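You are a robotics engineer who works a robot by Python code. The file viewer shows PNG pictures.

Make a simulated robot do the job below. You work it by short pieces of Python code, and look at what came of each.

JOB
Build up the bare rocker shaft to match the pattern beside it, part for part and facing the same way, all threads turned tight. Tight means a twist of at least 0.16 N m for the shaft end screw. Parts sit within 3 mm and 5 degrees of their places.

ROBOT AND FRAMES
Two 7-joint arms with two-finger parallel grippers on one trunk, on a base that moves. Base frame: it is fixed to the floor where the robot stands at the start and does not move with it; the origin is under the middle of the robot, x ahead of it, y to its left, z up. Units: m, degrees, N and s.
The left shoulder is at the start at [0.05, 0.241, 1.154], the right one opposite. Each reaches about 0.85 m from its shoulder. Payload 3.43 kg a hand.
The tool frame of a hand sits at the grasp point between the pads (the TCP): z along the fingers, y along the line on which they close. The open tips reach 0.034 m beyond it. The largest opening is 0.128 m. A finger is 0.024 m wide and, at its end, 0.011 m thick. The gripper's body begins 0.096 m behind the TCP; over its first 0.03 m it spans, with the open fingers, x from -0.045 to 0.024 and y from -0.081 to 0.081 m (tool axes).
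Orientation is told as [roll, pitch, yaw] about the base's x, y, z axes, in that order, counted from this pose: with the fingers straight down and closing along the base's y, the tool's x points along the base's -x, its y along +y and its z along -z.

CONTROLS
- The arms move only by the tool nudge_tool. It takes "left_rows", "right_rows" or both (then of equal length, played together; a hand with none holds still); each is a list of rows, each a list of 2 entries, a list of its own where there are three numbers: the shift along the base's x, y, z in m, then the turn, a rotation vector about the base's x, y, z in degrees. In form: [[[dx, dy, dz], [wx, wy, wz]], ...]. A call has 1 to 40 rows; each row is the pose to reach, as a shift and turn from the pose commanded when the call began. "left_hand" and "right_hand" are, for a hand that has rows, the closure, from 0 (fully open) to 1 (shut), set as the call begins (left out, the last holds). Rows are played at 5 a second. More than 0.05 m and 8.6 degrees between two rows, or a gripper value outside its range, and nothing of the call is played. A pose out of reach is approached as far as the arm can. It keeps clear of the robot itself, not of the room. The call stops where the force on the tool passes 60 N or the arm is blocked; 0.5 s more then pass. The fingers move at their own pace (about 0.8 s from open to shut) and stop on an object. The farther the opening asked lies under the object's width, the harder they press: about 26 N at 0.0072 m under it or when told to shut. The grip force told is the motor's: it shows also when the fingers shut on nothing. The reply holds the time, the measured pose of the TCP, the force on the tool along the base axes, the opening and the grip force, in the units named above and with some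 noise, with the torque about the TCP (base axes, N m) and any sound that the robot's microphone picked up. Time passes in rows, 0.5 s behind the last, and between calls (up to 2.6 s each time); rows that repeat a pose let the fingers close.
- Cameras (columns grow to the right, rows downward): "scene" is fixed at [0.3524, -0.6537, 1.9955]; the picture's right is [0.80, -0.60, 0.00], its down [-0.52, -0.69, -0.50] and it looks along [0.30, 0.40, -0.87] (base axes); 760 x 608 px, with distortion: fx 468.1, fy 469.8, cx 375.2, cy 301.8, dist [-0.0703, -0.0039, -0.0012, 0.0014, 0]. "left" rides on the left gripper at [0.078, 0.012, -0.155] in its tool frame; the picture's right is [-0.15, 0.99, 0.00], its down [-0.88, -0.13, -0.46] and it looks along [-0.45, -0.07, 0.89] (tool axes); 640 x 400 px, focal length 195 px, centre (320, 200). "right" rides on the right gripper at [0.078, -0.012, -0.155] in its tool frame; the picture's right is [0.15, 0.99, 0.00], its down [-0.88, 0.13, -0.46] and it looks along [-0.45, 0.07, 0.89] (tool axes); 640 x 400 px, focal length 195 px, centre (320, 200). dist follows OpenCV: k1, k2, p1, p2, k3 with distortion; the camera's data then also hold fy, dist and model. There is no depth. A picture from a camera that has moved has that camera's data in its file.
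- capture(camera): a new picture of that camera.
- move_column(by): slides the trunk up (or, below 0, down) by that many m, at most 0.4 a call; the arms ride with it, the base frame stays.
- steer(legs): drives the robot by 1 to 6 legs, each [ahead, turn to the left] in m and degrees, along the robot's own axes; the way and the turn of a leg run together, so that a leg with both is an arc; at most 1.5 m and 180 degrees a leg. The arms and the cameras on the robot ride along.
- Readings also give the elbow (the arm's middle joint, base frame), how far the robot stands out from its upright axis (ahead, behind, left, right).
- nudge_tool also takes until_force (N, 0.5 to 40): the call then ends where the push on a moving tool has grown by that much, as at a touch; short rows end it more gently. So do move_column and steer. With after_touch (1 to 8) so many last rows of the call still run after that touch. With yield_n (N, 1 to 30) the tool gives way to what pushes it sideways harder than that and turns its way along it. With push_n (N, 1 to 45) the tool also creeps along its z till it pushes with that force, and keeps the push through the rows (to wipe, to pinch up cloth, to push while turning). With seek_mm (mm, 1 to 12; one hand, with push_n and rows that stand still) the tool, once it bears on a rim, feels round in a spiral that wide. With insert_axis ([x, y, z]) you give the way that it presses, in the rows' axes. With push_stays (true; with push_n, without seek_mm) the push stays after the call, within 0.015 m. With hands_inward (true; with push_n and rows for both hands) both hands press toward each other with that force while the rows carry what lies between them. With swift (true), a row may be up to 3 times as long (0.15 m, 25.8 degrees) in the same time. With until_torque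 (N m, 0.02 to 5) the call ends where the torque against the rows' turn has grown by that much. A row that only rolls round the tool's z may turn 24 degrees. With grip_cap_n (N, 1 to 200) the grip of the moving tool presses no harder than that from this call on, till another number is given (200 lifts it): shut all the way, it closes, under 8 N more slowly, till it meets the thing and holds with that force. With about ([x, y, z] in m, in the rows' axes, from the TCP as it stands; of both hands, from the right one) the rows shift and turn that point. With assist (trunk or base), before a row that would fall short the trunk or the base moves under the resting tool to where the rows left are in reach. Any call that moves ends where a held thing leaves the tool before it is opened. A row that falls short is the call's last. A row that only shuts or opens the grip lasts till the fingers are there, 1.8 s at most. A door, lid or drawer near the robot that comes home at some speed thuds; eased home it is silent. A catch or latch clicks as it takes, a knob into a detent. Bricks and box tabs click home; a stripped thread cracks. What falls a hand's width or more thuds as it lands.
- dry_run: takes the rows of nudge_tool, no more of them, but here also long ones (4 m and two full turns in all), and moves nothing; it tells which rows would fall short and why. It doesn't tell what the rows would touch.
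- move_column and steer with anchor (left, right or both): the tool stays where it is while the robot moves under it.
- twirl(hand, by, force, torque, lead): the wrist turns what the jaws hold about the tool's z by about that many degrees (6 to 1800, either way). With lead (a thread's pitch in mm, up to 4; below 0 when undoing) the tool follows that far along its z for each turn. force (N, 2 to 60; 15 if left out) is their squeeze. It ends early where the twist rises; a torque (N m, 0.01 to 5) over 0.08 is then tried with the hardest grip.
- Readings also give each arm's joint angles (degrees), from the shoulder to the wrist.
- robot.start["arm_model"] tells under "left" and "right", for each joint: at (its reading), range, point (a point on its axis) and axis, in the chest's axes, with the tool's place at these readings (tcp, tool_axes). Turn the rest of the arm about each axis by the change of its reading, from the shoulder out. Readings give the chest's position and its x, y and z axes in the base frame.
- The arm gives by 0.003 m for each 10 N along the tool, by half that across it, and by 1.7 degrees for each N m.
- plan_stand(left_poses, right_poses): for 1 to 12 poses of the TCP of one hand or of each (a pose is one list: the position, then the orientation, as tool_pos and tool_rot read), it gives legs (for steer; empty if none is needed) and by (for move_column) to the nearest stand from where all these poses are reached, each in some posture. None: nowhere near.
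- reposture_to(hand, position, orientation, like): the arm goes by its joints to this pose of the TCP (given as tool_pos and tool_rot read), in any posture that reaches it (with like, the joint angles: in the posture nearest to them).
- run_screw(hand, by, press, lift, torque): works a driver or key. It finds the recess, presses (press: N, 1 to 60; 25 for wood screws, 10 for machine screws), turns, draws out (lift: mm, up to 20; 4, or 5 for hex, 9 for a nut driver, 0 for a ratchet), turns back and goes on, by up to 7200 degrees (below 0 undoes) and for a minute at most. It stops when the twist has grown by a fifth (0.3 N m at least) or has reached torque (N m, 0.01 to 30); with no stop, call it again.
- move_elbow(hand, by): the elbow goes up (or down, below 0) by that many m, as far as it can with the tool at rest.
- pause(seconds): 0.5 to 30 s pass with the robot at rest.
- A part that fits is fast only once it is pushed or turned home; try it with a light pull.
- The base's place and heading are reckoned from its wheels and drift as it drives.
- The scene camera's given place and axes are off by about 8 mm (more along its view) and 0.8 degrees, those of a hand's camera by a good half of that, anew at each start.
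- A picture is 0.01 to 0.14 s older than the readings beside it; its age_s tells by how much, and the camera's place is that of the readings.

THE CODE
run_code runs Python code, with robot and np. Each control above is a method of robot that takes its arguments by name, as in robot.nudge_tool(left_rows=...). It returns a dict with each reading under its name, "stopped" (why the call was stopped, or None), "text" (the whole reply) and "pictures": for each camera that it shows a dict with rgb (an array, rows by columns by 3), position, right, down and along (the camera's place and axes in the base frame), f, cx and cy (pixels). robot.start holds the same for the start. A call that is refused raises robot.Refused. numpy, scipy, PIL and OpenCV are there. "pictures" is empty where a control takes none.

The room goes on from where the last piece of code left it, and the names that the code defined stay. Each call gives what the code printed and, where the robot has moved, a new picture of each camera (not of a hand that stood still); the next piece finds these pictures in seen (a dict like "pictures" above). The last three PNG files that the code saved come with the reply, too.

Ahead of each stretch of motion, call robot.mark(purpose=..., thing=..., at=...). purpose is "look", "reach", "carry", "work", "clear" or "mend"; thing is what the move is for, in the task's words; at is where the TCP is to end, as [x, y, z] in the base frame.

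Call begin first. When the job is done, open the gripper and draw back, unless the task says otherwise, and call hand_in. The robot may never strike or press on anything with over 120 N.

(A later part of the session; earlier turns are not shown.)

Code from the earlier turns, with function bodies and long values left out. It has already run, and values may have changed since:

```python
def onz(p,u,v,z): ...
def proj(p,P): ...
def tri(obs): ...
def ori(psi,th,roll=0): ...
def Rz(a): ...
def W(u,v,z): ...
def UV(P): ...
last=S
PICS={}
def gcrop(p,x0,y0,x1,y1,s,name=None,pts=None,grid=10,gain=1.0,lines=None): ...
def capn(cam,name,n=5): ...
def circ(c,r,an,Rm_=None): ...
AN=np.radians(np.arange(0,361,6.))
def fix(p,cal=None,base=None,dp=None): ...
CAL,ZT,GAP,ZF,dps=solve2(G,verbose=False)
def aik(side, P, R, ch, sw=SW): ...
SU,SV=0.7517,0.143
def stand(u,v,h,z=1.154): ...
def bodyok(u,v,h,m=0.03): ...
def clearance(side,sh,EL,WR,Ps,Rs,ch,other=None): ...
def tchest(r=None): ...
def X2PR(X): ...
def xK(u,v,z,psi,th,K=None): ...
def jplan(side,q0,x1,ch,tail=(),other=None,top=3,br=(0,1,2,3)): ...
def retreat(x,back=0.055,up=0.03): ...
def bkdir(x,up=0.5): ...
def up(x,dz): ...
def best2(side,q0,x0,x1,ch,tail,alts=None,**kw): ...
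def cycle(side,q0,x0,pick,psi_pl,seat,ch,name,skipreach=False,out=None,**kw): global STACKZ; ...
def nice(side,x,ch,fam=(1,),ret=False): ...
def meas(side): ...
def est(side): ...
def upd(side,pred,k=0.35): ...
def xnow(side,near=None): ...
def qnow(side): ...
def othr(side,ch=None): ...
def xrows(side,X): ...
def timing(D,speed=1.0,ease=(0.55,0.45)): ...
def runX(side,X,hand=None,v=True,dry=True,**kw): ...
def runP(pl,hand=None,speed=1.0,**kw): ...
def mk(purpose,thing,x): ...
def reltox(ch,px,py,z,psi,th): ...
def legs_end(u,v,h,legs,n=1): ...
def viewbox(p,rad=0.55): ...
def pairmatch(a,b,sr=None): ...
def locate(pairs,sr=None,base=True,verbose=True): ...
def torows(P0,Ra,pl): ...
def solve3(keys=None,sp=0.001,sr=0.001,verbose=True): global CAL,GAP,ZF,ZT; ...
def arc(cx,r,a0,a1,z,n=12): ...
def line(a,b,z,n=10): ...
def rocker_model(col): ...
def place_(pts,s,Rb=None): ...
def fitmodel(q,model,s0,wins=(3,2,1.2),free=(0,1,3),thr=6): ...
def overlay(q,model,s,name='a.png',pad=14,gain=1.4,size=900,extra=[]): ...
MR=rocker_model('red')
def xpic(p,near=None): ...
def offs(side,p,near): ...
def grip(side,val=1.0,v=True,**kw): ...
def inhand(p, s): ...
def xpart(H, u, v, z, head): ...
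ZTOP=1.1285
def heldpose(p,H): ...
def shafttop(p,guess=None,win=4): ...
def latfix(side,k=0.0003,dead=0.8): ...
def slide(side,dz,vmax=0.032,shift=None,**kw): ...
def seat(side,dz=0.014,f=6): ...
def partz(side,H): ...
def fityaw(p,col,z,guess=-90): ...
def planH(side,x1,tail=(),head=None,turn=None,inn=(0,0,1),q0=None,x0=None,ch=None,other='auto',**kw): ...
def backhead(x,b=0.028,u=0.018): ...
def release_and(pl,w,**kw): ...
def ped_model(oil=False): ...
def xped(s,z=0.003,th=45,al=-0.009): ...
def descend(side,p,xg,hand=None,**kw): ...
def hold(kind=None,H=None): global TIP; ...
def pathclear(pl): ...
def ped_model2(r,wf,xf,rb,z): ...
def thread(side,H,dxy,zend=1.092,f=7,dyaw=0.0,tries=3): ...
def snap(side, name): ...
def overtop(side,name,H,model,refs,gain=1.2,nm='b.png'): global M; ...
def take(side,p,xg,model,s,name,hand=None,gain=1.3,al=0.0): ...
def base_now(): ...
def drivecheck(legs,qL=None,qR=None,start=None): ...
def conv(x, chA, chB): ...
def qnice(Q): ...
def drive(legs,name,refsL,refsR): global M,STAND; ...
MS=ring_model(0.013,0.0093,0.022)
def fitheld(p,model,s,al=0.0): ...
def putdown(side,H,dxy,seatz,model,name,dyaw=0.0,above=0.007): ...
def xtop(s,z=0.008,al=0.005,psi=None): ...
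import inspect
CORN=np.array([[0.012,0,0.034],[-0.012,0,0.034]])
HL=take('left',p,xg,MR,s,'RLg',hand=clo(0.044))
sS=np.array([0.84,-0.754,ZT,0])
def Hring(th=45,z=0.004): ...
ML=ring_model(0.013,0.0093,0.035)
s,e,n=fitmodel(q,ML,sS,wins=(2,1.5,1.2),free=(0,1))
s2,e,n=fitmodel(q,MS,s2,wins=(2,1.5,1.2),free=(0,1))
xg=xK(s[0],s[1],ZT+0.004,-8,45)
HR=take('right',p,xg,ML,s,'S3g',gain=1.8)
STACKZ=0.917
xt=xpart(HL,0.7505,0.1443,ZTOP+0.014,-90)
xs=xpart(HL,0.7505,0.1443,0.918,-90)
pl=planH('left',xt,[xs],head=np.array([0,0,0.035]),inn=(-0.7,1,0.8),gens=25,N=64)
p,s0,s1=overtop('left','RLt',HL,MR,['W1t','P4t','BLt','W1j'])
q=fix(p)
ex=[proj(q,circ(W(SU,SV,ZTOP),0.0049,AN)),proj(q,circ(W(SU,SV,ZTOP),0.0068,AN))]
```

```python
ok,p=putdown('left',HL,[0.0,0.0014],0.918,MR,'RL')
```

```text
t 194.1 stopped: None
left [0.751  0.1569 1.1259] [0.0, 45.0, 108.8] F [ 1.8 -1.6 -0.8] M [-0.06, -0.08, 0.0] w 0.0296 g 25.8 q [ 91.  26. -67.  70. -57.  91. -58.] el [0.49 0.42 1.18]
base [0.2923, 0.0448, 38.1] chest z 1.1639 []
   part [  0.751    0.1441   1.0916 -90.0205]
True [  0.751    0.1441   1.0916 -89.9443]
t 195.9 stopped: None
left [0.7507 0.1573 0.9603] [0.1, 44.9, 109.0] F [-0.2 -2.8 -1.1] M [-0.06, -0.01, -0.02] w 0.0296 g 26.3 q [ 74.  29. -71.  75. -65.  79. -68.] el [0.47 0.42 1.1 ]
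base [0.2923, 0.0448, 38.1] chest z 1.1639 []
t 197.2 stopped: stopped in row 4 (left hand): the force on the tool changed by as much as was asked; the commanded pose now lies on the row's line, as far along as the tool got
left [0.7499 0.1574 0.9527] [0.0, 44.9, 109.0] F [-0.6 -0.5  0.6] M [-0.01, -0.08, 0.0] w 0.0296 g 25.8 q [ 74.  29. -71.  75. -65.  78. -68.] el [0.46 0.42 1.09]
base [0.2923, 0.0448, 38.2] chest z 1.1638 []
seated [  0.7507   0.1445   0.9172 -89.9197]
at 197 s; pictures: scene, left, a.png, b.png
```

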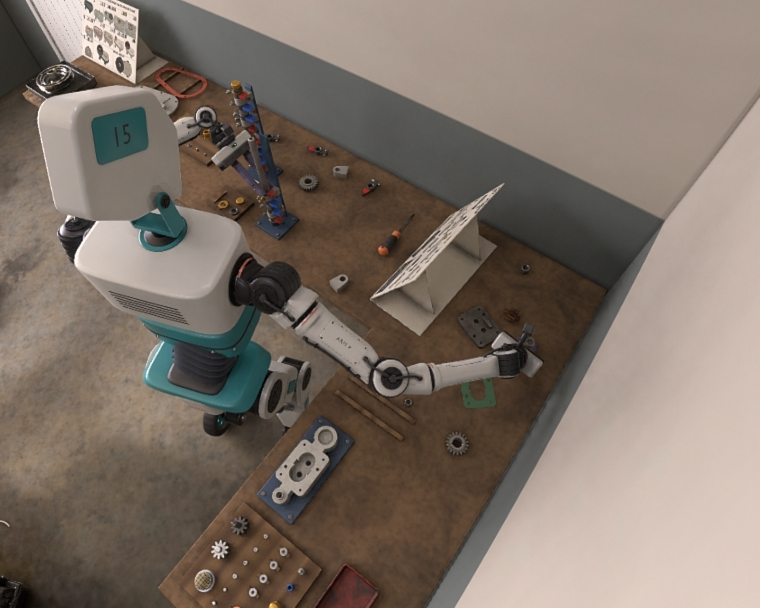

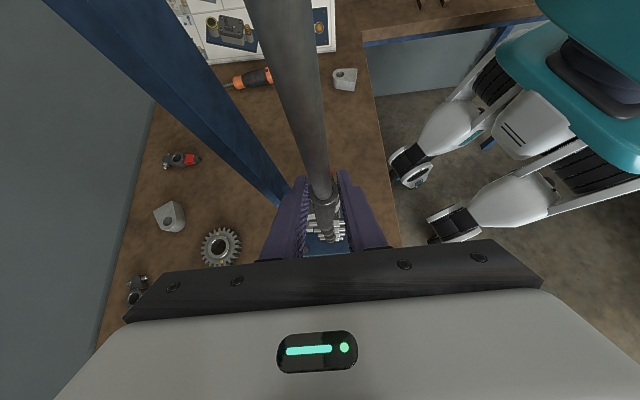

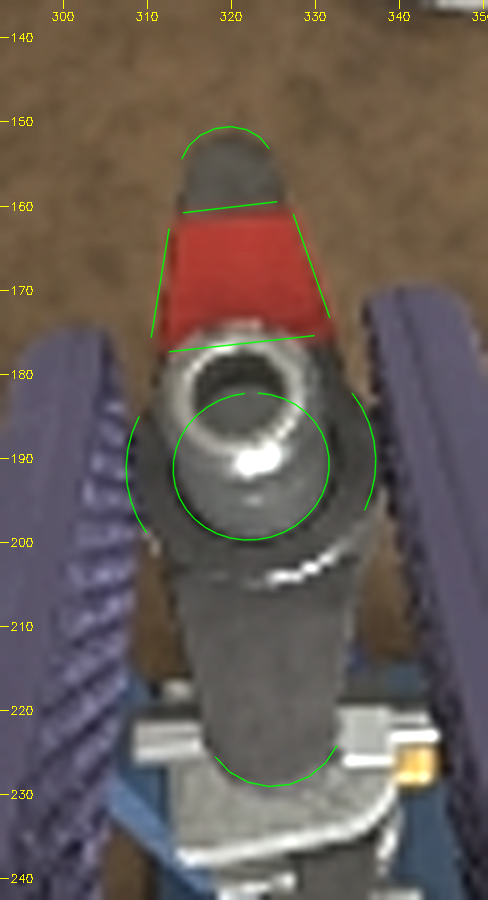

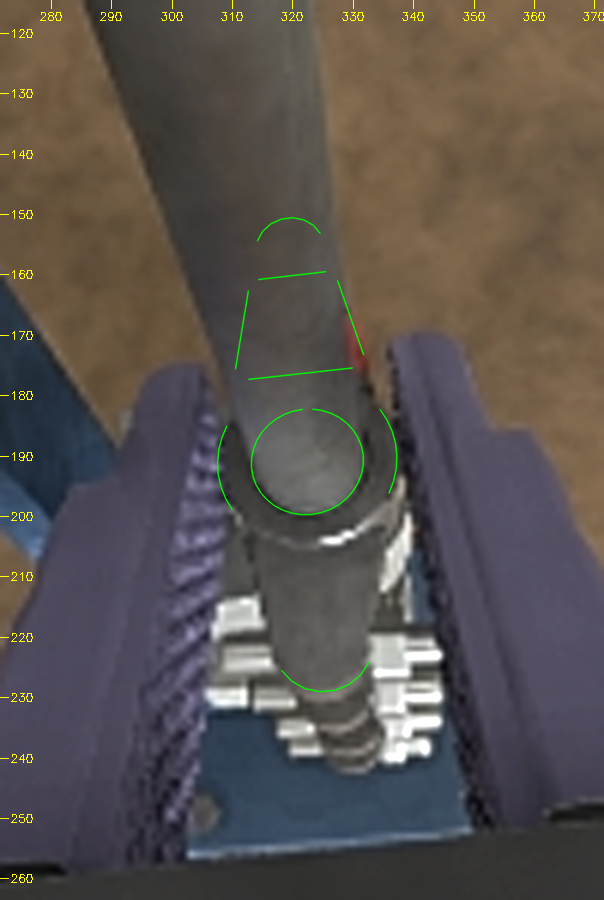

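```python
hold()
print(last['text'])
```

```text
time_s: 197.2
left_tool_pos: [0.6628, 0.3758, 0.9527]
left_tool_rot: [0.0, 44.9, 109.0]
left_contact_force: [-0.4, -0.6, 0.6]
left_moment: [-0.01, -0.08, 0.0]
left_grip_width: 0.0296
left_gripper_force: 25.8
left_joint angles: [73.8, 28.8, -71.1, 74.9, -65.3, 78.5, -68.4]
left_elbow: [0.3076, 0.5367, 1.091]
right_tool_pos: [1.0128, -0.4678, 0.7952]
right_tool_rot: [0.0, 45.0, -170.2]
right_contact_force: [0.2, 0.5, -0.3]
right_moment: [-0.04, -0.01, -0.01]
right_grip_width: 0.0248
right_gripper_force: 26.3
right_joint angles: [146.3, 123.8, -131.2, 50.2, -85.1, 44.2, -48.1]
right_elbow: [0.583, -0.3691, 1.023]
left joints allow a turn about the tool's z of: [100.0, -280.0]
trunk travel left (down, up): [-0.335, 0.066]
robot x, y, heading: [0.2923, 0.0448, 38.2]
stands out: [0.608, 0.28, 0.446, 0.886]
chest position: [0.2904, 0.0455, 1.1638]
chest axes: [[0.7853, 0.6191, 0.0001], [-0.6191, 0.7853, 0.0], [-0.0001, -0.0001, 1.0]]
stopped in row 4 (left hand): the force on the tool changed by as much as was asked; the commanded pose now lies on the row's line, as far along as the tool got
at 197 s; pictures: none, as the robot has not moved
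```

```python
def sc(side,x,ch,fam=(1,),ret=False):
    P,R=X2PR(np.array(x,float));s=aik(side,P,R,ch)
    if s is None:return (-1,None) if ret else -1
    ca,chd,ct,cb=clearance(side,s['sh'],s['el'],np.broadcast_to(s['wr'],s['el'].shape),np.broadcast_to(P,s['el'].shape),np.broadcast_to(R,(len(s['el']),3,3)),ch)
    best=(-1,None)
    for b in fam:
        q=s['q'][b];v=np.minimum(np.minimum(s['mg'][b]/15,ca/0.04),np.minimum(chd/0.025,(cb+0.01)/0.03));v=np.where(q[:,2]<-20,v,-1);k=v.argmax()
        w=min(v[k],(0.612-s['D'])/0.03)
        if w>best[0]:best=(w,q[k])
    return best if ret else best[0]
def xE(s,psi,th,col,z=0.003):
    m={'red':0.005,'blue':0.009}[col];c=np.array(s[:2])+m*np.array([np.cos(np.radians(s[3])),np.sin(np.radians(s[3]))])
    R=ori(psi,th);P=np.r_[c,s[2]+0.009]-R@np.array([0,0,0.024]);low=min((P+R@k)[2] for k in CORN);P[2]+=s[2]+z-low
    return np.r_[P,psi,th,0]
def Hof(x,s):
    P,R=X2PR(np.array(x,float));return R.T@(np.array(s[:3])-P),R.T@Rz(s[3])
B3=np.array([1.068,0.603,ZT,-85]);B2=np.array([1.049,0.443,ZT,122]);P3=np.array([1.055,0.115,ZT,-62]);RD2=np.array([1.10,0.245,ZT,103])
def pp(side,xg,s,seatz,head,ch,zs=(0,)):
    global STACKZ
    H_=Hof(xg,s);STACKZ=seatz
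    return round(float(sc(side,xg,ch)),1),round(float(min(sc(side,xpart(H_,SU,SV,ZTOP+0.015,head),ch),sc(side,xpart(H_,SU,SV,seatz,head),ch))),1)
for st in [(0.44,0.25,0),(0.44,0.33,0),(0.44,0.25,10),(0.44,0.25,-10),(0.44,0.33,-10),(0.44,0.18,5)]:
    ch=stand(*st,1.16);print(st,'body',bodyok(*st))
    print('  blue3 A',[pp('left',xK(*B3[:2],ZT+.0035,ps,45),B3,1.011,-90,ch) for ps in(-85,-72)],' E',[pp('left',xE(B3,5,th,'blue'),B3,1.011,-90,ch) for th in(0,15,30)])
    print('  blue2 E',[pp('left',xE(B2,32,th,'blue'),B2,1.051,-90,ch) for th in(-15,0,10)],' B',[round(sc('left',xK(*B2[:2],ZT+.0035,ps,45),ch),1) for ps in(-58,-45)])
    print('  ped3',[pp('right',xtop(P3,psi=ps),P3,1.069,0,ch) for ps in(-62,118)],' red2',[pp('right',xE(RD2,13,th,'red'),RD2,1.094,-90,ch) for th in(10,20,30,45)])
    STACKZ=1.029;print('  sp2',[round(min(sc('right',xK(SU,SV,z,ps,45),ch) for z in(1.033,1.147)),1) for ps in(45,70,90,110)])
STACKZ=0.935
```

```text
(0.44, 0.25, 0) body True
  blue3 A [(-1.0, 1.1), (-1.0, 0.8)]  E [(-0.1, 0.6), (1.8, 0.6), (2.0, 0.1)]
  blue2 E [(-1.0, 0.6), (0.9, 0.6), (0.7, 0.5)]  B [np.float64(1.0), np.float64(1.0)]
  ped3 [(0.8, 1.4), (0.8, 1.4)]  red2 [(-1.0, 1.3), (0.1, 1.2), (0.4, 0.8), (-0.3, 0.1)]
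  sp2 [np.float64(-1.0), np.float64(-0.2), np.float64(0.7), np.float64(1.5)]
(0.44, 0.33, 0) body True
  blue3 A [(-1.0, 1.1), (0.6, 1.6)]  E [(-0.1, -0.6), (1.8, -0.4), (2.0, -0.6)]
  blue2 E [(-1.0, -0.4), (0.9, -0.6), (0.7, -0.8)]  B [np.float64(1.0), np.float64(1.0)]
  ped3 [(1.0, 1.2), (0.8, 1.2)]  red2 [(-0.9, 1.0), (0.2, 0.8), (0.4, 0.5), (-0.3, -0.1)]
  sp2 [-1, -1, np.float64(1.0), np.float64(1.8)]
(0.44, 0.25, 10) body False
  blue3 A [(-1.0, 1.1), (-1.0, 1.3)]  E [(-1.0, -0.0), (1.2, -0.0), (2.0, -0.3)]
  blue2 E [(-1.0, 0.0), (-1.0, -0.0), (0.7, -0.3)]  B [np.float64(1.0), np.float64(1.0)]
  ped3 [(1.2, 1.2), (0.8, 1.2)]  red2 [(-0.0, 1.1), (0.9, 1.0), (0.6, 0.8), (-0.3, 0.3)]
  sp2 [-1, -1, -1, np.float64(0.9)]
(0.44, 0.25, -10) body False
  blue3 A [(-1.0, 0.7), (0.5, 0.3)]  E [(-0.1, 0.8), (1.8, 0.8), (2.0, 0.7)]
  blue2 E [(-0.9, 1.0), (0.9, 1.3), (0.7, 1.3)]  B [np.float64(1.0), np.float64(1.0)]
  ped3 [(-1.0, 1.6), (-1.0, 1.6)]  red2 [(-1.0, 1.4), (-1.0, 1.1), (-0.7, 0.6), (-0.3, -0.3)]
  sp2 [np.float64(-0.5), np.float64(0.4), np.float64(1.2), np.float64(2.1)]
(0.44, 0.33, -10) body False
  blue3 A [(0.4, 1.1), (0.9, 1.1)]  E [(-0.1, 0.2), (1.8, 0.3), (2.0, -0.1)]
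  blue2 E [(-0.9, 0.2), (0.9, 0.2), (0.7, 0.1)]  B [np.float64(1.0), np.float64(1.0)]
  ped3 [(-1.0, 1.4), (-1.0, 1.4)]  red2 [(-1.0, 1.2), (-1.0, 0.9), (-0.5, 0.4), (-0.4, -0.3)]
  sp2 [np.float64(-0.3), np.float64(0.7), np.float64(1.5), np.float64(1.9)]
(0.44, 0.18, 5) body True
  blue3 A [(-1.0, 1.1), (-1.0, 0.6)]  E [(-1.0, 0.8), (1.3, 0.8), (2.0, -0.0)]
  blue2 E [(-1.0, 0.4), (0.7, 1.2), (0.6, 1.0)]  B [np.float64(1.0), np.float64(1.0)]
  ped3 [(0.9, 1.6), (0.8, 1.6)]  red2 [(-1.0, 1.4), (0.1, 1.3), (0.6, 1.0), (-0.3, 0.3)]
  sp2 [np.float64(-1.0), np.float64(-0.4), np.float64(0.3), np.float64(1.2)]
at 197 s; pictures: none, as the robot has not moved
```

```python
q=fix(PICS['S5']);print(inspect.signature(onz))
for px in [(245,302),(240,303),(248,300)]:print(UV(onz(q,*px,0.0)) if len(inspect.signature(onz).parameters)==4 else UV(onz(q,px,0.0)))
p=capn('scene','S20');gcrop(p,120,180,400,460,3.5,'a.png',grid=20,gain=1.5)
gcrop(PICS['RLt'],340,0,640,300,3.5,'b.png',grid=20,gain=1.4)
print(robot.start['text'][:3000])
```

```text
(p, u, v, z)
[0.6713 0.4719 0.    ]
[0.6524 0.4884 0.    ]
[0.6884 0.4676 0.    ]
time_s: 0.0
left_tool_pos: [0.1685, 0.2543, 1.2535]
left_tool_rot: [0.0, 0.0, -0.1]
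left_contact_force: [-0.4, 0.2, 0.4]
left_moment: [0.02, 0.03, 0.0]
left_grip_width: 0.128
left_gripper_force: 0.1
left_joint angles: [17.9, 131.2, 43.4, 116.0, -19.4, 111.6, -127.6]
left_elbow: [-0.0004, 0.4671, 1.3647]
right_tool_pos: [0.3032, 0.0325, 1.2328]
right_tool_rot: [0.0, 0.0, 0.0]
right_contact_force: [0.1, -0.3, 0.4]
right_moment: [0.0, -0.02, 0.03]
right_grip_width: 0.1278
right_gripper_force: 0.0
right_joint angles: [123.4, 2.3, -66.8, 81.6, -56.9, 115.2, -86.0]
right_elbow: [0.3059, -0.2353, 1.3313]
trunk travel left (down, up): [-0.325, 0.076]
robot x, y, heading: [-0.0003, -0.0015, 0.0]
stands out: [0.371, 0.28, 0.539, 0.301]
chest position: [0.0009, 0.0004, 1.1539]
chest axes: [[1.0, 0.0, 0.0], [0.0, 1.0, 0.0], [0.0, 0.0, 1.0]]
at 197 s; pictures: a.png, b.png
```

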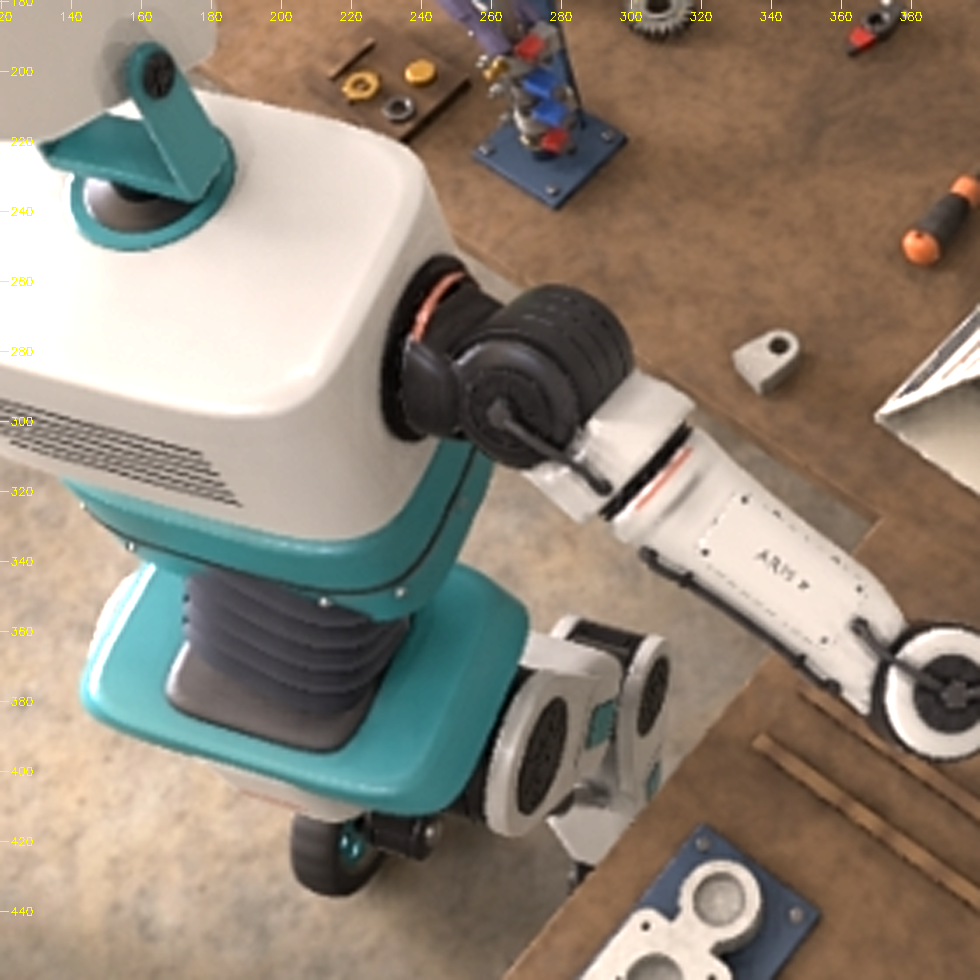

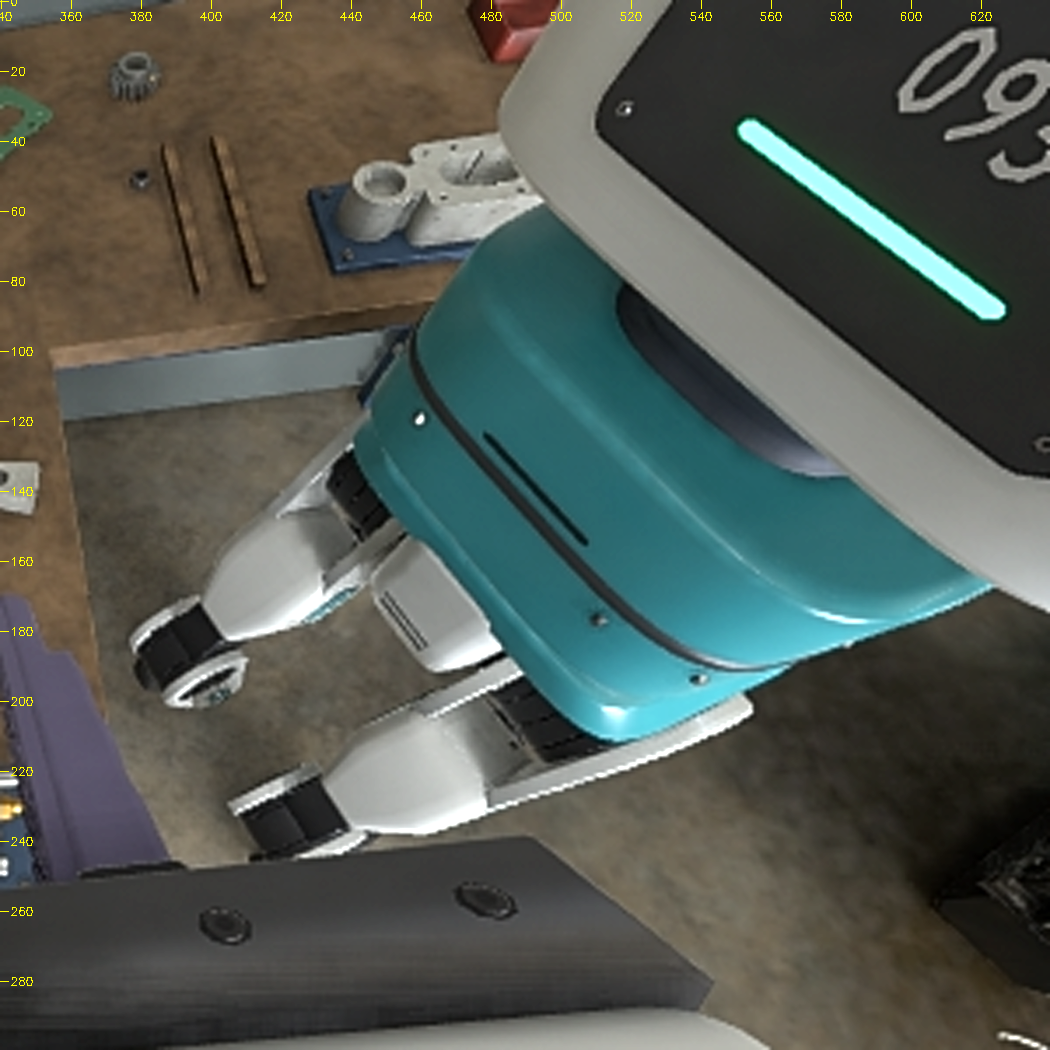

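```python
gcrop(PICS['RLs'],370,40,610,280,4,'a.png',grid=20,gain=1.4)
gcrop(PICS['RLt'],360,90,560,290,4.8,'b.png',grid=20,gain=1.4)
gcrop(PICS['S5'],180,210,290,320,8,'c.png',grid=10,gain=1.5)
print([ (k,v['cam'],v.get('stand')) for k,v in PICS.items()])
```

```text
[('L1', 'left', 0), ('S1', 'scene', 0), ('L2', 'left', 0), ('S2', 'scene', 0), ('L3', 'left', 0), ('S3', 'scene', 0), ('S4', 'scene', 0), ('L0', 'left', 0), ('R0', 'right', 0), ('L4b', 'left', 0), ('L4', 'left', 0), ('W1h', 'left', 0), ('W1g', 'left', 0), ('W1c', 'left', 0), ('W1t', 'left', 0), ('W1i', 'left', 0), ('W1j', 'left', 0), ('W1k', 'left', 0), ('W1l', 'left', 0), ('W1m', 'left', 0), ('W1n', 'left', 0), ('S5', 'scene', 0), ('P0', 'left', 0), ('B1L', 'left', 1), ('B1R', 'right', 1), ('S6', 'scene', 1), ('R4h', 'right', 1), ('R4c', 'right', 1), ('R4t', 'right', 1), ('R4u', 'right', 1), ('R4v', 'right', 1), ('R4w', 'right', 1), ('R4s', 'right', 1), ('P4h', 'right', 1), ('S7', 'scene', 1), ('P4c', 'right', 1), ('P4t', 'right', 1), ('P4v', 'right', 1), ('P4s', 'right', 1), ('BRh', 'right', 1), ('S8', 'scene', 1), ('BRc', 'right', 1), ('BRt', 'right', 1), ('BRv', 'right', 1), ('BRs', 'right', 1), ('B2L', 'left', 2), ('B2R', 'right', 2), ('B2S', 'scene', 2), ('S1h', 'right', 2), ('S1c', 'right', 2), ('S1t', 'right', 2), ('S1v', 'right', 2), ('S1s', 'right', 2), ('B3L', 'left', 3), ('B3R', 'right', 3), ('B3S', 'scene', 3), ('BLh', 'left', 3), ('BLc', 'left', 3), ('OLc', 'right', 3), ('O4d', 'right', 3), ('O4e', 'right', 3), ('O4f', 'right', 3), ('BLt', 'left', 3), ('BLv', 'left', 3), ('BLs', 'left', 3), ('RLh', 'left', 3), ('RLg', 'left', 3), ('O7t', 'right', 3), ('O7v', 'right', 3), ('O7s', 'right', 3), ('S3h', 'right', 3), ('S3g', 'right', 3), ('RLt', 'left', 3), ('RLv', 'left', 3), ('RLs', 'left', 3),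 ('S20', 'scene', 3)]
at 197 s; pictures: a.png, b.png, c.png
```

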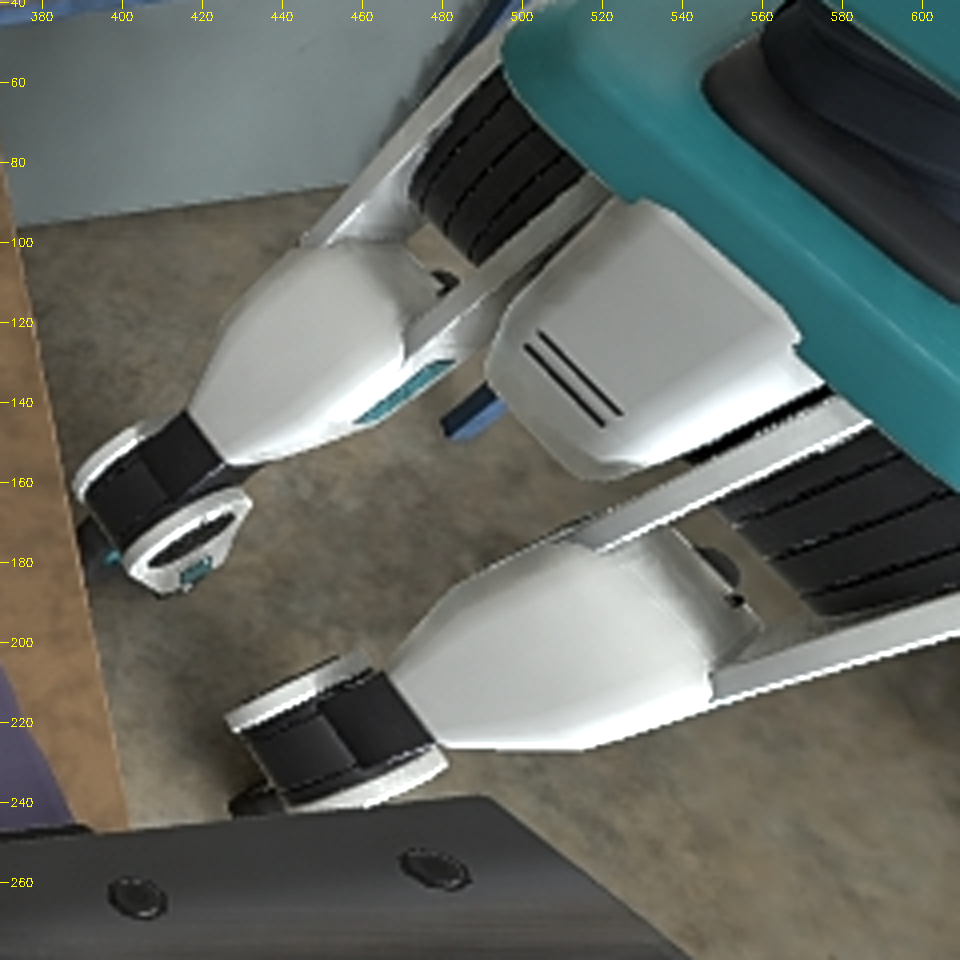

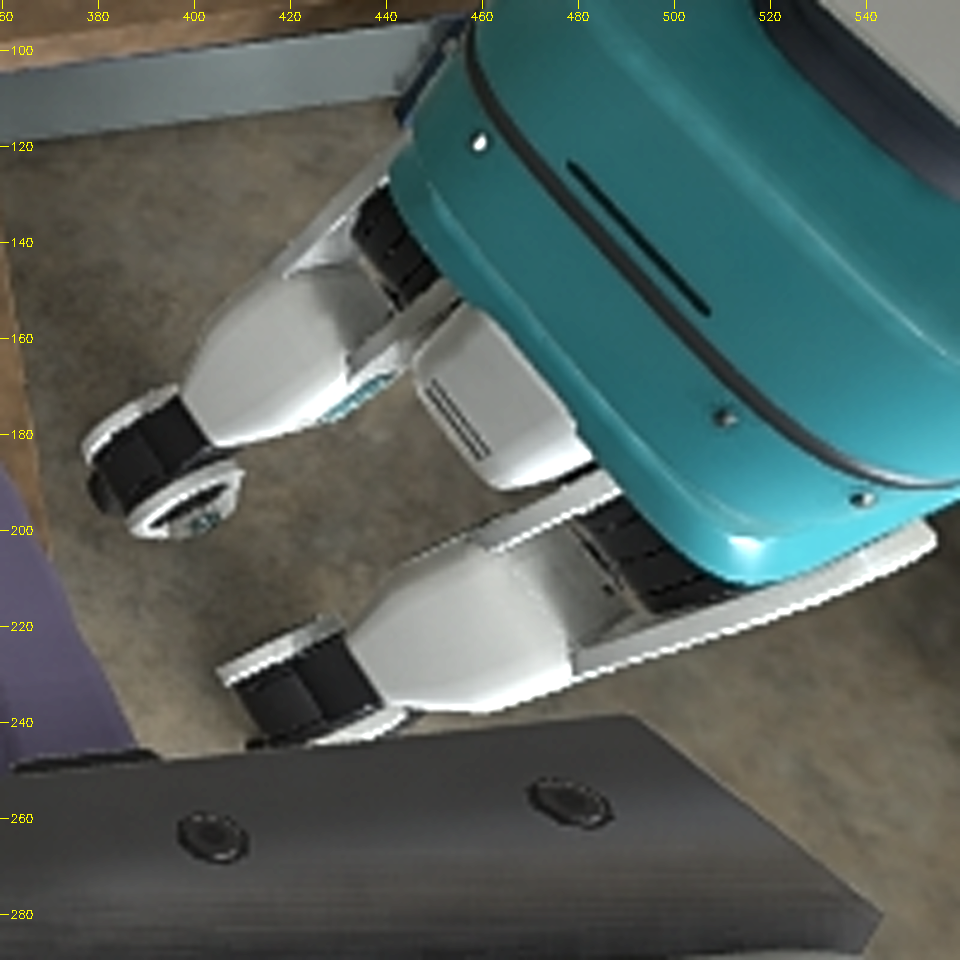

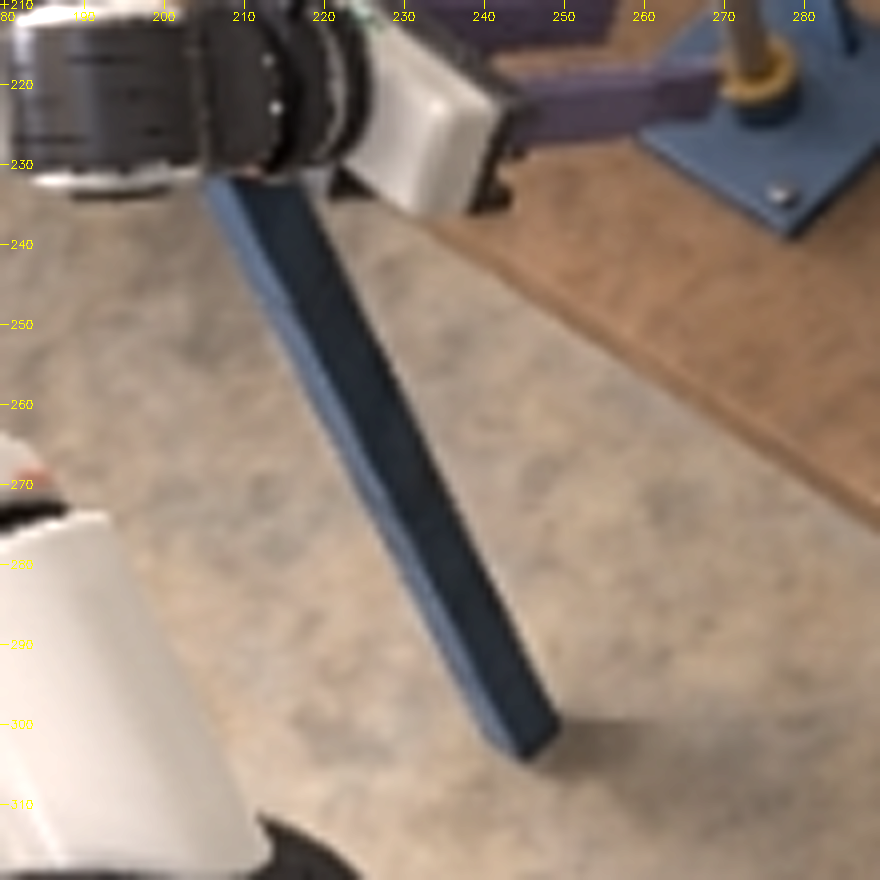

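```python
qa,qb=fix(PICS['RLs']),fix(PICS['RLt']);ch=tchest()
def body(X):
    Y=(UV(X)-ch[0])@ch[1];Y[2]=X[2];return np.round(Y,3)
for nm,a_,b_ in[('Lknee in front',(426,219),(405,230)),('Lknee out rear',(481,231),(446,238)),('Rknee out front',(388,161),(377,182)),('Rknee in front',(401,181),(386,198)),('Lwheel front',(427,241),(411,244)),('Lthigh out',(547,215),(478,231)),('Rthigh out',(445,100),(419,146))]:
    X,e=tri([(qa,*a_),(qb,*b_)]);print(nm,body(X),e)
for z in(0.08,0.1):print('wheel',body(onz(qa,427,241,z)),body(onz(qa,389,178,z)),body(onz(qa,438,243,z)))
q=fix(PICS['S5'])
for px in [(245,304.6),(240,301.5),(249.5,300.3)]:print(UV(onz(q,*px,0.0)))
for k in ['W1m','L4','BLh']:gcrop(PICS[k],0,0,640,400,1.6,{'W1m':'a','L4':'b','BLh':'c'}[k]+'.png',grid=50,gain=1.3)
```

```text
Lknee in front [0.179 0.08  0.43 ] [0.0007, 0.0007]
Lknee out rear [0.027 0.191 0.401] [0.0018, 0.0018]
Rknee out front [ 0.151 -0.193  0.373] [0.0017, 0.0017]
Rknee in front [ 0.159 -0.091  0.387] [0.0039, 0.0039]
Lwheel front [0.058 0.173 0.054] [0.0023, 0.0023]
Lthigh out [0.05  0.184 0.65 ] [0.0002, 0.0002]
Rthigh out [ 0.031 -0.184  0.636] [0.0063, 0.0063]
wheel [0.069 0.173 0.08 ] [ 0.058 -0.205  0.08 ] [0.028 0.203 0.08 ]
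wheel [0.078 0.171 0.1  ] [ 0.067 -0.2    0.1  ] [0.037 0.201 0.1  ]
[0.6605 0.4617 0.    ]
[0.6586 0.4944 0.    ]
[0.6916 0.4603 0.    ]
at 197 s; pictures: a.png, b.png, c.png
```

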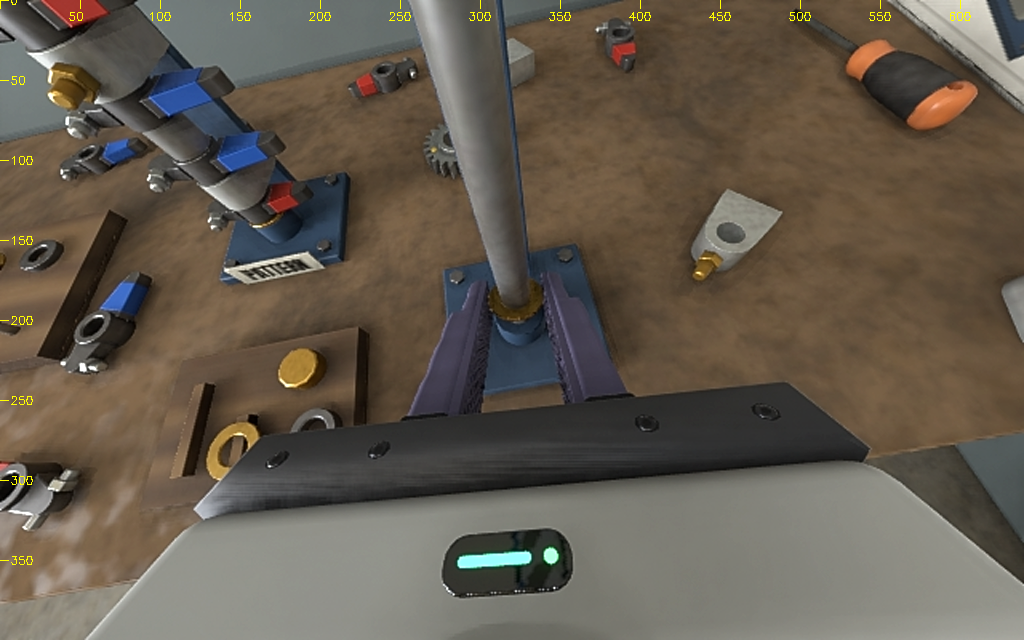

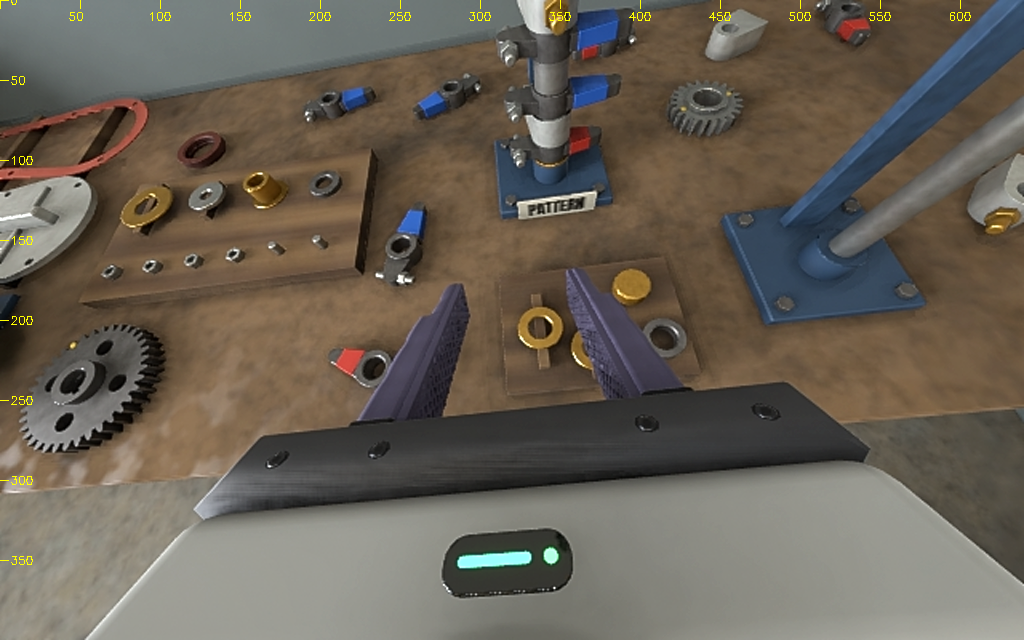

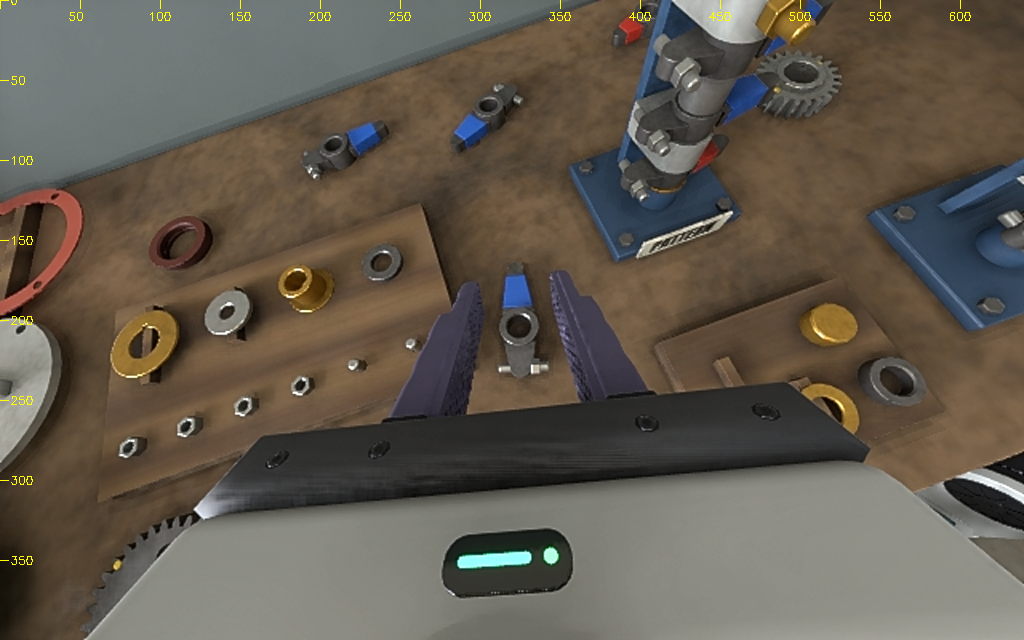

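```python
STACKZ=0.935;hold()
chZ=stand(0.44,0.22,0,1.16);ch=tchest()
xpk=np.array([0.53,0.44,0.92,20,25,0.])
a=planH('left',xpk,[],head=backhead(xnow('left')),inn=(0.5,-1,0),gens=20,minin=0.01)
print(pathclear(a))
xz=conv(xpk,ch,chZ);print(xz)
xg=xE(B3,5,15,'blue')
c=planH('left',up(xg,0.05),[xg],q0=a['q'],x0=xz,ch=chZ,other=None,out=(1,0,0),gens=16)
```

```text
OK  cost 8.0 rows 14 len 0.35 err 0.0000 mg 10 arm 0.088 hand 0.048 tip 0.000 body 0.101 rate 11 [  71.   94.  -78.  134. -112.   65.   45.] [  71.   94.  -78.  134. -112.   65.   45.]
BAD cost 125.9 rows 33 len 0.45 err 0.2867 mg 0 arm 0.073 hand 0.033 tip 0.007 body 0.026 rate 23 [ 118.    5. -147.  144. -127.   84. -172.] [ 118.    5. -147.  144. -127.   84. -172.]
[ 12  32  48  68  90 112 133 154 175 170 165 162 160 160 162 165]
[ 0.8292  0.5903  0.9161 -0.3874 25.      0.    ]
OK  cost 3.8 rows 5 len 0.25 err 0.0000 mg 12 arm 0.105 hand 0.044 tip 0.001 body 0.113 rate 19 [  75.   46.  -79.   66. -106.   72.   26.] [  70.   44.  -80.   62. -107.   66.   25.]
at 197 s; pictures: none, as the robot has not moved
```

```python
mk('clear','red rocker',xpk)
release_and(a,0.0365)
hold('ring',HR)
def xring(H,u,v,z,psi):
    x=xpart(H,u,v,z,0);return xpart(H,u,v,z,psi-x[3])
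xt=xring(HR,SU,SV,ZTOP+0.014,85);xs=xring(HR,SU,SV,0.935,85)
pl=planH('right',xt,[xs],head=np.array([0,0,0.035]),inn=(-0.7,-1,0.7),gens=25,N=64)
print(pathclear(pl));print(np.round(pl['o']['Q'][::3]))
```

```text
t 201.5 stopped: None
left [0.53   0.44   0.9211] [-0.1, 24.9, -142.2] F [-0.4 -0.7  0. ] M [-0.01, 0.01, -0.01] w 0.0366 g 0.0 q [  66.   93.  -74.  134. -112.   65.   46.] el [0.15 0.49 1.17]
base [0.2923, 0.0448, 38.1] chest z 1.1639 []
  q-pred [-4. -0.  5. -0.  0. -0.  0.]
OK  cost 14.0 rows 23 len 1.05 err 0.0000 mg 14 arm 0.076 hand 0.039 tip -0.000 body 0.101 rate 9 [122.  37. -98. 101. -63.  51.  -0.] [ 107.   36. -116.  111.  -92.   26.   12.]
[ 26  69 109 146 182 165 127  91  65  63  74 102 138 177 216 248 282 253 210 169 128  87  49  22  15]
[[ 134.  125. -117.   64.  -86.   48.  -42.]
 [ 129.  132. -104.   87.  -83.   52.  -39.]
 [ 130.  132.  -99.  102.  -78.   55.  -32.]
 [ 131.  124.  -97.  112.  -73.   57.  -22.]
 [ 130.  110.  -97.  119.  -69.   58.  -11.]
 [ 130.   89.  -98.  121.  -66.   57.   -1.]
 [ 128.   63.  -98.  116.  -64.   54.    5.]
 [ 122.   37.  -98.  101.  -63.   51.   -0.]
 [ 111.   38. -111.  111.  -83.   32.    8.]]
at 202 s; pictures: scene, left
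```

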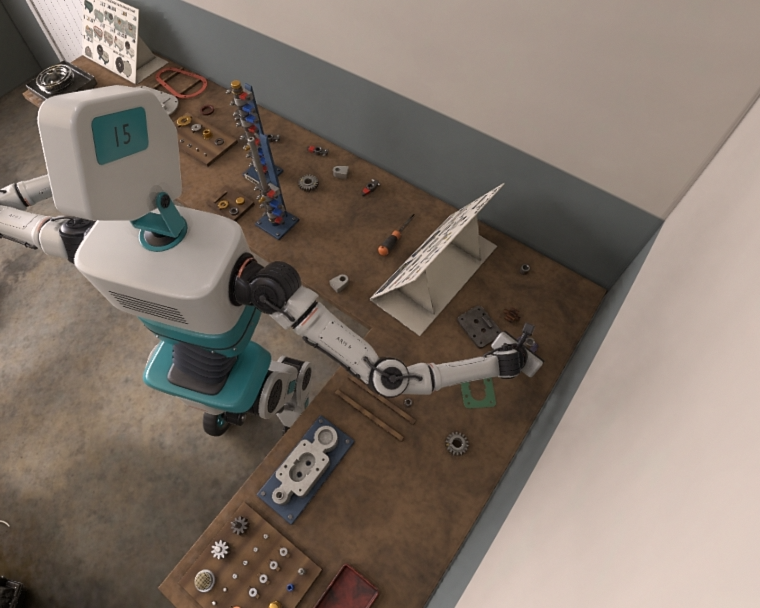

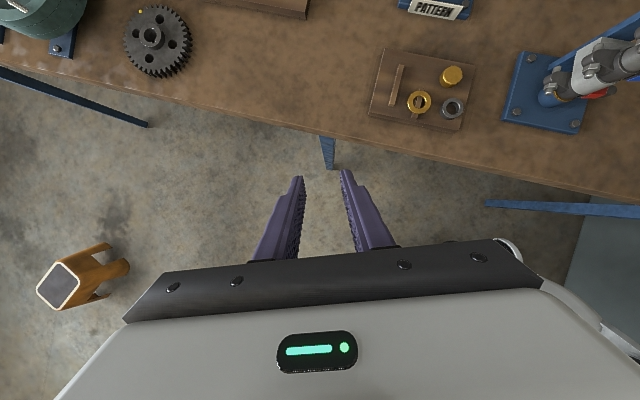

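```python
mk('carry','long spacer',xs)
runP(pl)
p,s0,s1=overtop('right','S3t',HR,ML,['R4t','R4u','BRt','S1t'])
q=fix(p);ex=[proj(q,circ(W(SU,SV,ZTOP),0.0049,AN)),proj(q,circ(W(SU,SV,ZTOP),0.0068,AN)),proj(q,circ(W(*s0[:3]),0.013,AN))]
overlay(q,ML,s0,'a.png',extra=ex,gain=1.4,pad=14);print(partz('right',HR))
```

```text
t 207.0 stopped: None
right [0.7502 0.13   1.1753] [0.0, 45.1, -77.1] F [-1.   0.5 -0.9] M [-0.03, -0.02, 0.0] w 0.0248 g 26.1 q [122.  36. -98. 101. -62.  51.   0.] el [ 0.69 -0.33  1.3 ]
base [0.2923, 0.0448, 38.1] chest z 1.1634 []
  q-pred [ 0. -0. -0. -0.  0. -0.  0.]
{('S3t', 'R4t'): (52, 0.11), ('S3t', 'R4u'): (59, 0.14), ('S3t', 'BRt'): (58, 0.12), ('S3t', 'S1t'): (58, 0.12)}
S3t [ 0.3 -1.9  0.1 -0.3  0.5 -1.5]
BASE [ 0.0027  0.0041 -0.6635]
part [ 0.7513  0.1445  1.1413 92.8603] refit [ 0.7511  0.1446  1.1413 90.675 ] 0.27 69
[ 0.7516  0.1438  1.1422 92.9828]
at 207 s; pictures: scene, right, b.png, a.png
```

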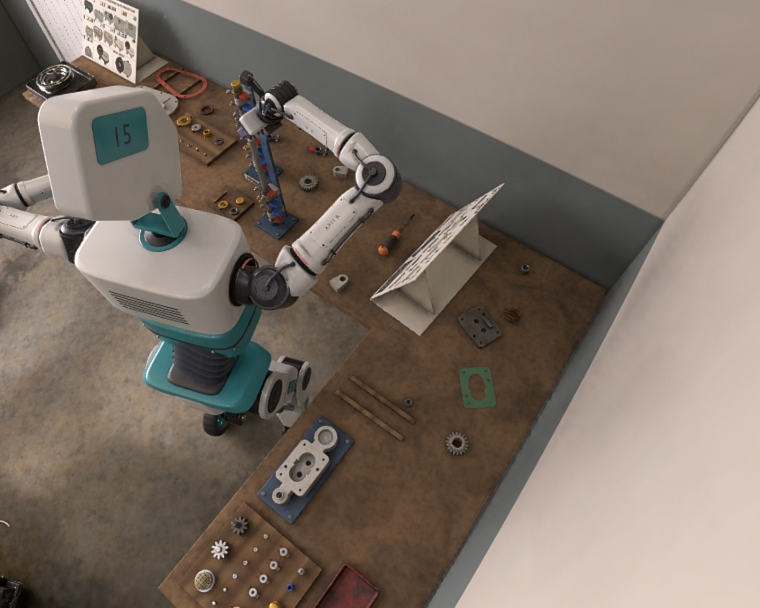

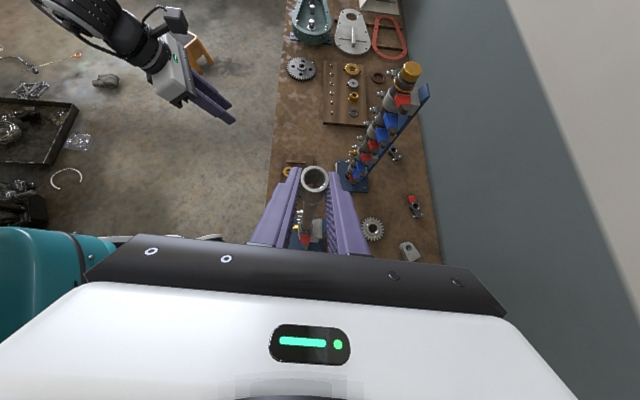

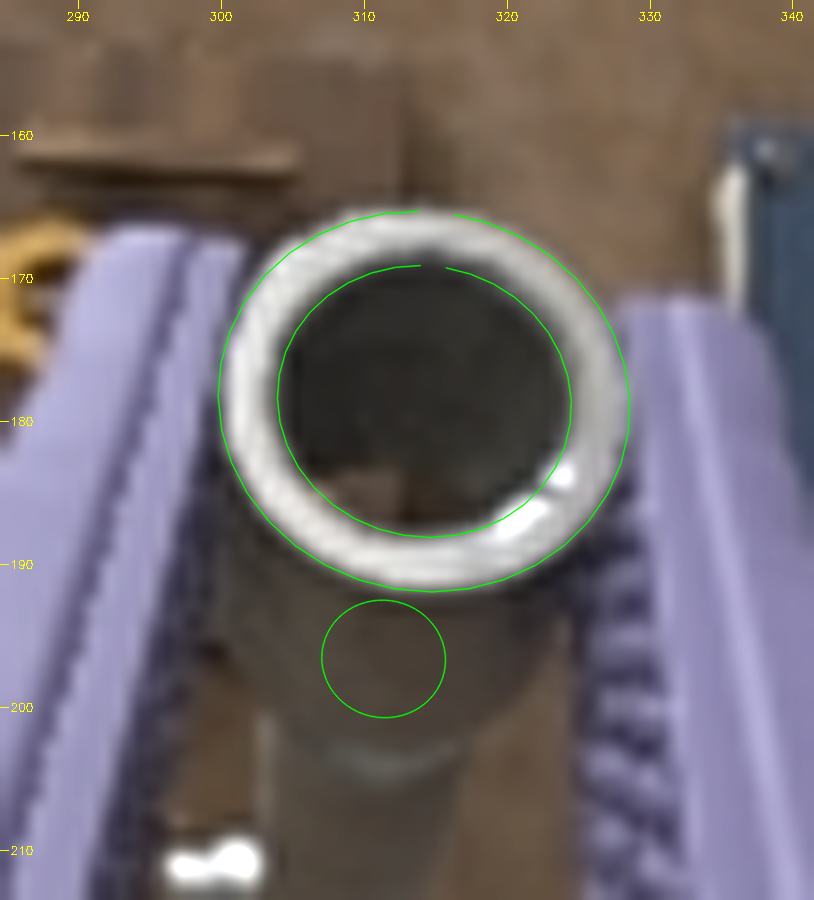

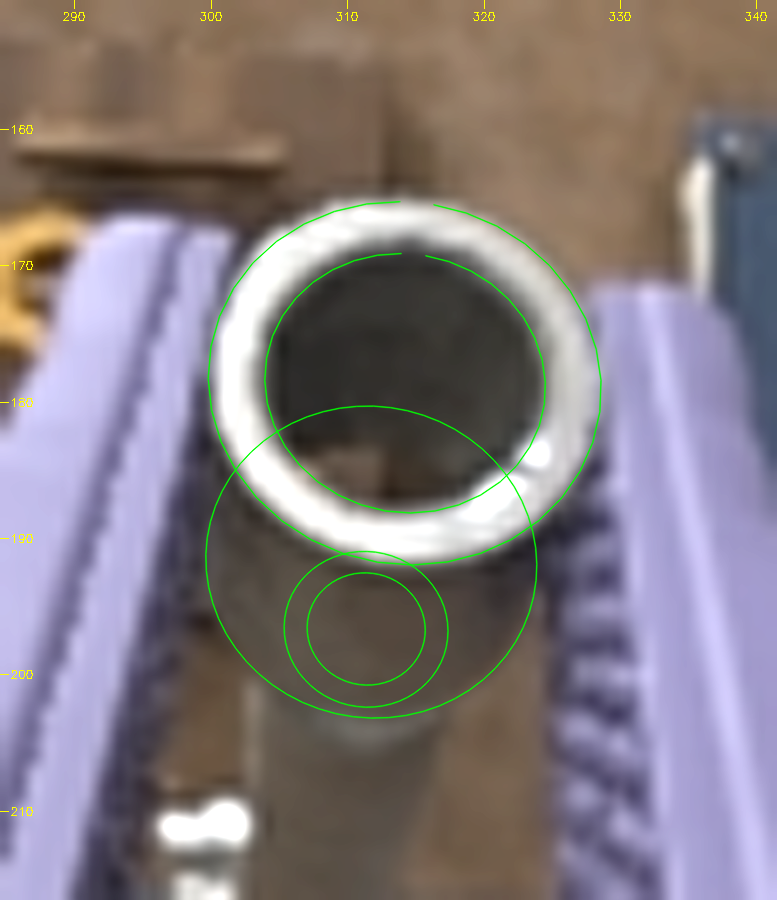

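```python
ok,p=putdown('right',HR,[0.0003,-0.0011],0.935,ML,'S3')
```

```text
t 209.5 stopped: None
right [0.7499 0.1281 1.126 ] [0.1, 45.1, -77.1] F [-0.1  1.6 -0.2] M [0.02, 0.02, -0.01] w 0.0248 g 26.1 q [ 119.   38. -102.  106.  -68.   44.    2.] el [ 0.69 -0.34  1.29]
base [0.2923, 0.0448, 38.2] chest z 1.1654 []
   part [ 0.7518  0.1428  1.0923 92.9547]
True [ 0.7519  0.1428  1.0924 92.9056]
t 211.2 stopped: None
right [0.7491 0.1285 0.9739] [0.2, 45.3, -77.1] F [0.5 4.2 0.2] M [0.03, -0.01, 0.02] w 0.0248 g 26.0 q [ 108.   36. -116.  111.  -91.   26.   12.] el [ 0.72 -0.33  1.24]
base [0.2923, 0.0448, 38.1] chest z 1.1643 []
t 212.4 stopped: stopped in row 4 (right hand): the force on the tool changed by as much as was asked; the commanded pose now lies on the row's line, as far along as the tool got
right [0.7497 0.1278 0.9681] [0.0, 45.3, -77.4] F [-0.2  0.7  1.3] M [-0.01, 0.02, 0.0] w 0.0248 g 26.2 q [ 107.   36. -116.  111.  -92.   26.   13.] el [ 0.72 -0.32  1.23]
base [0.2923, 0.0448, 38.2] chest z 1.1642 []
seated [ 0.7511  0.1426  0.9352 92.7354]
at 212 s; pictures: scene, right, a.png, b.png
```

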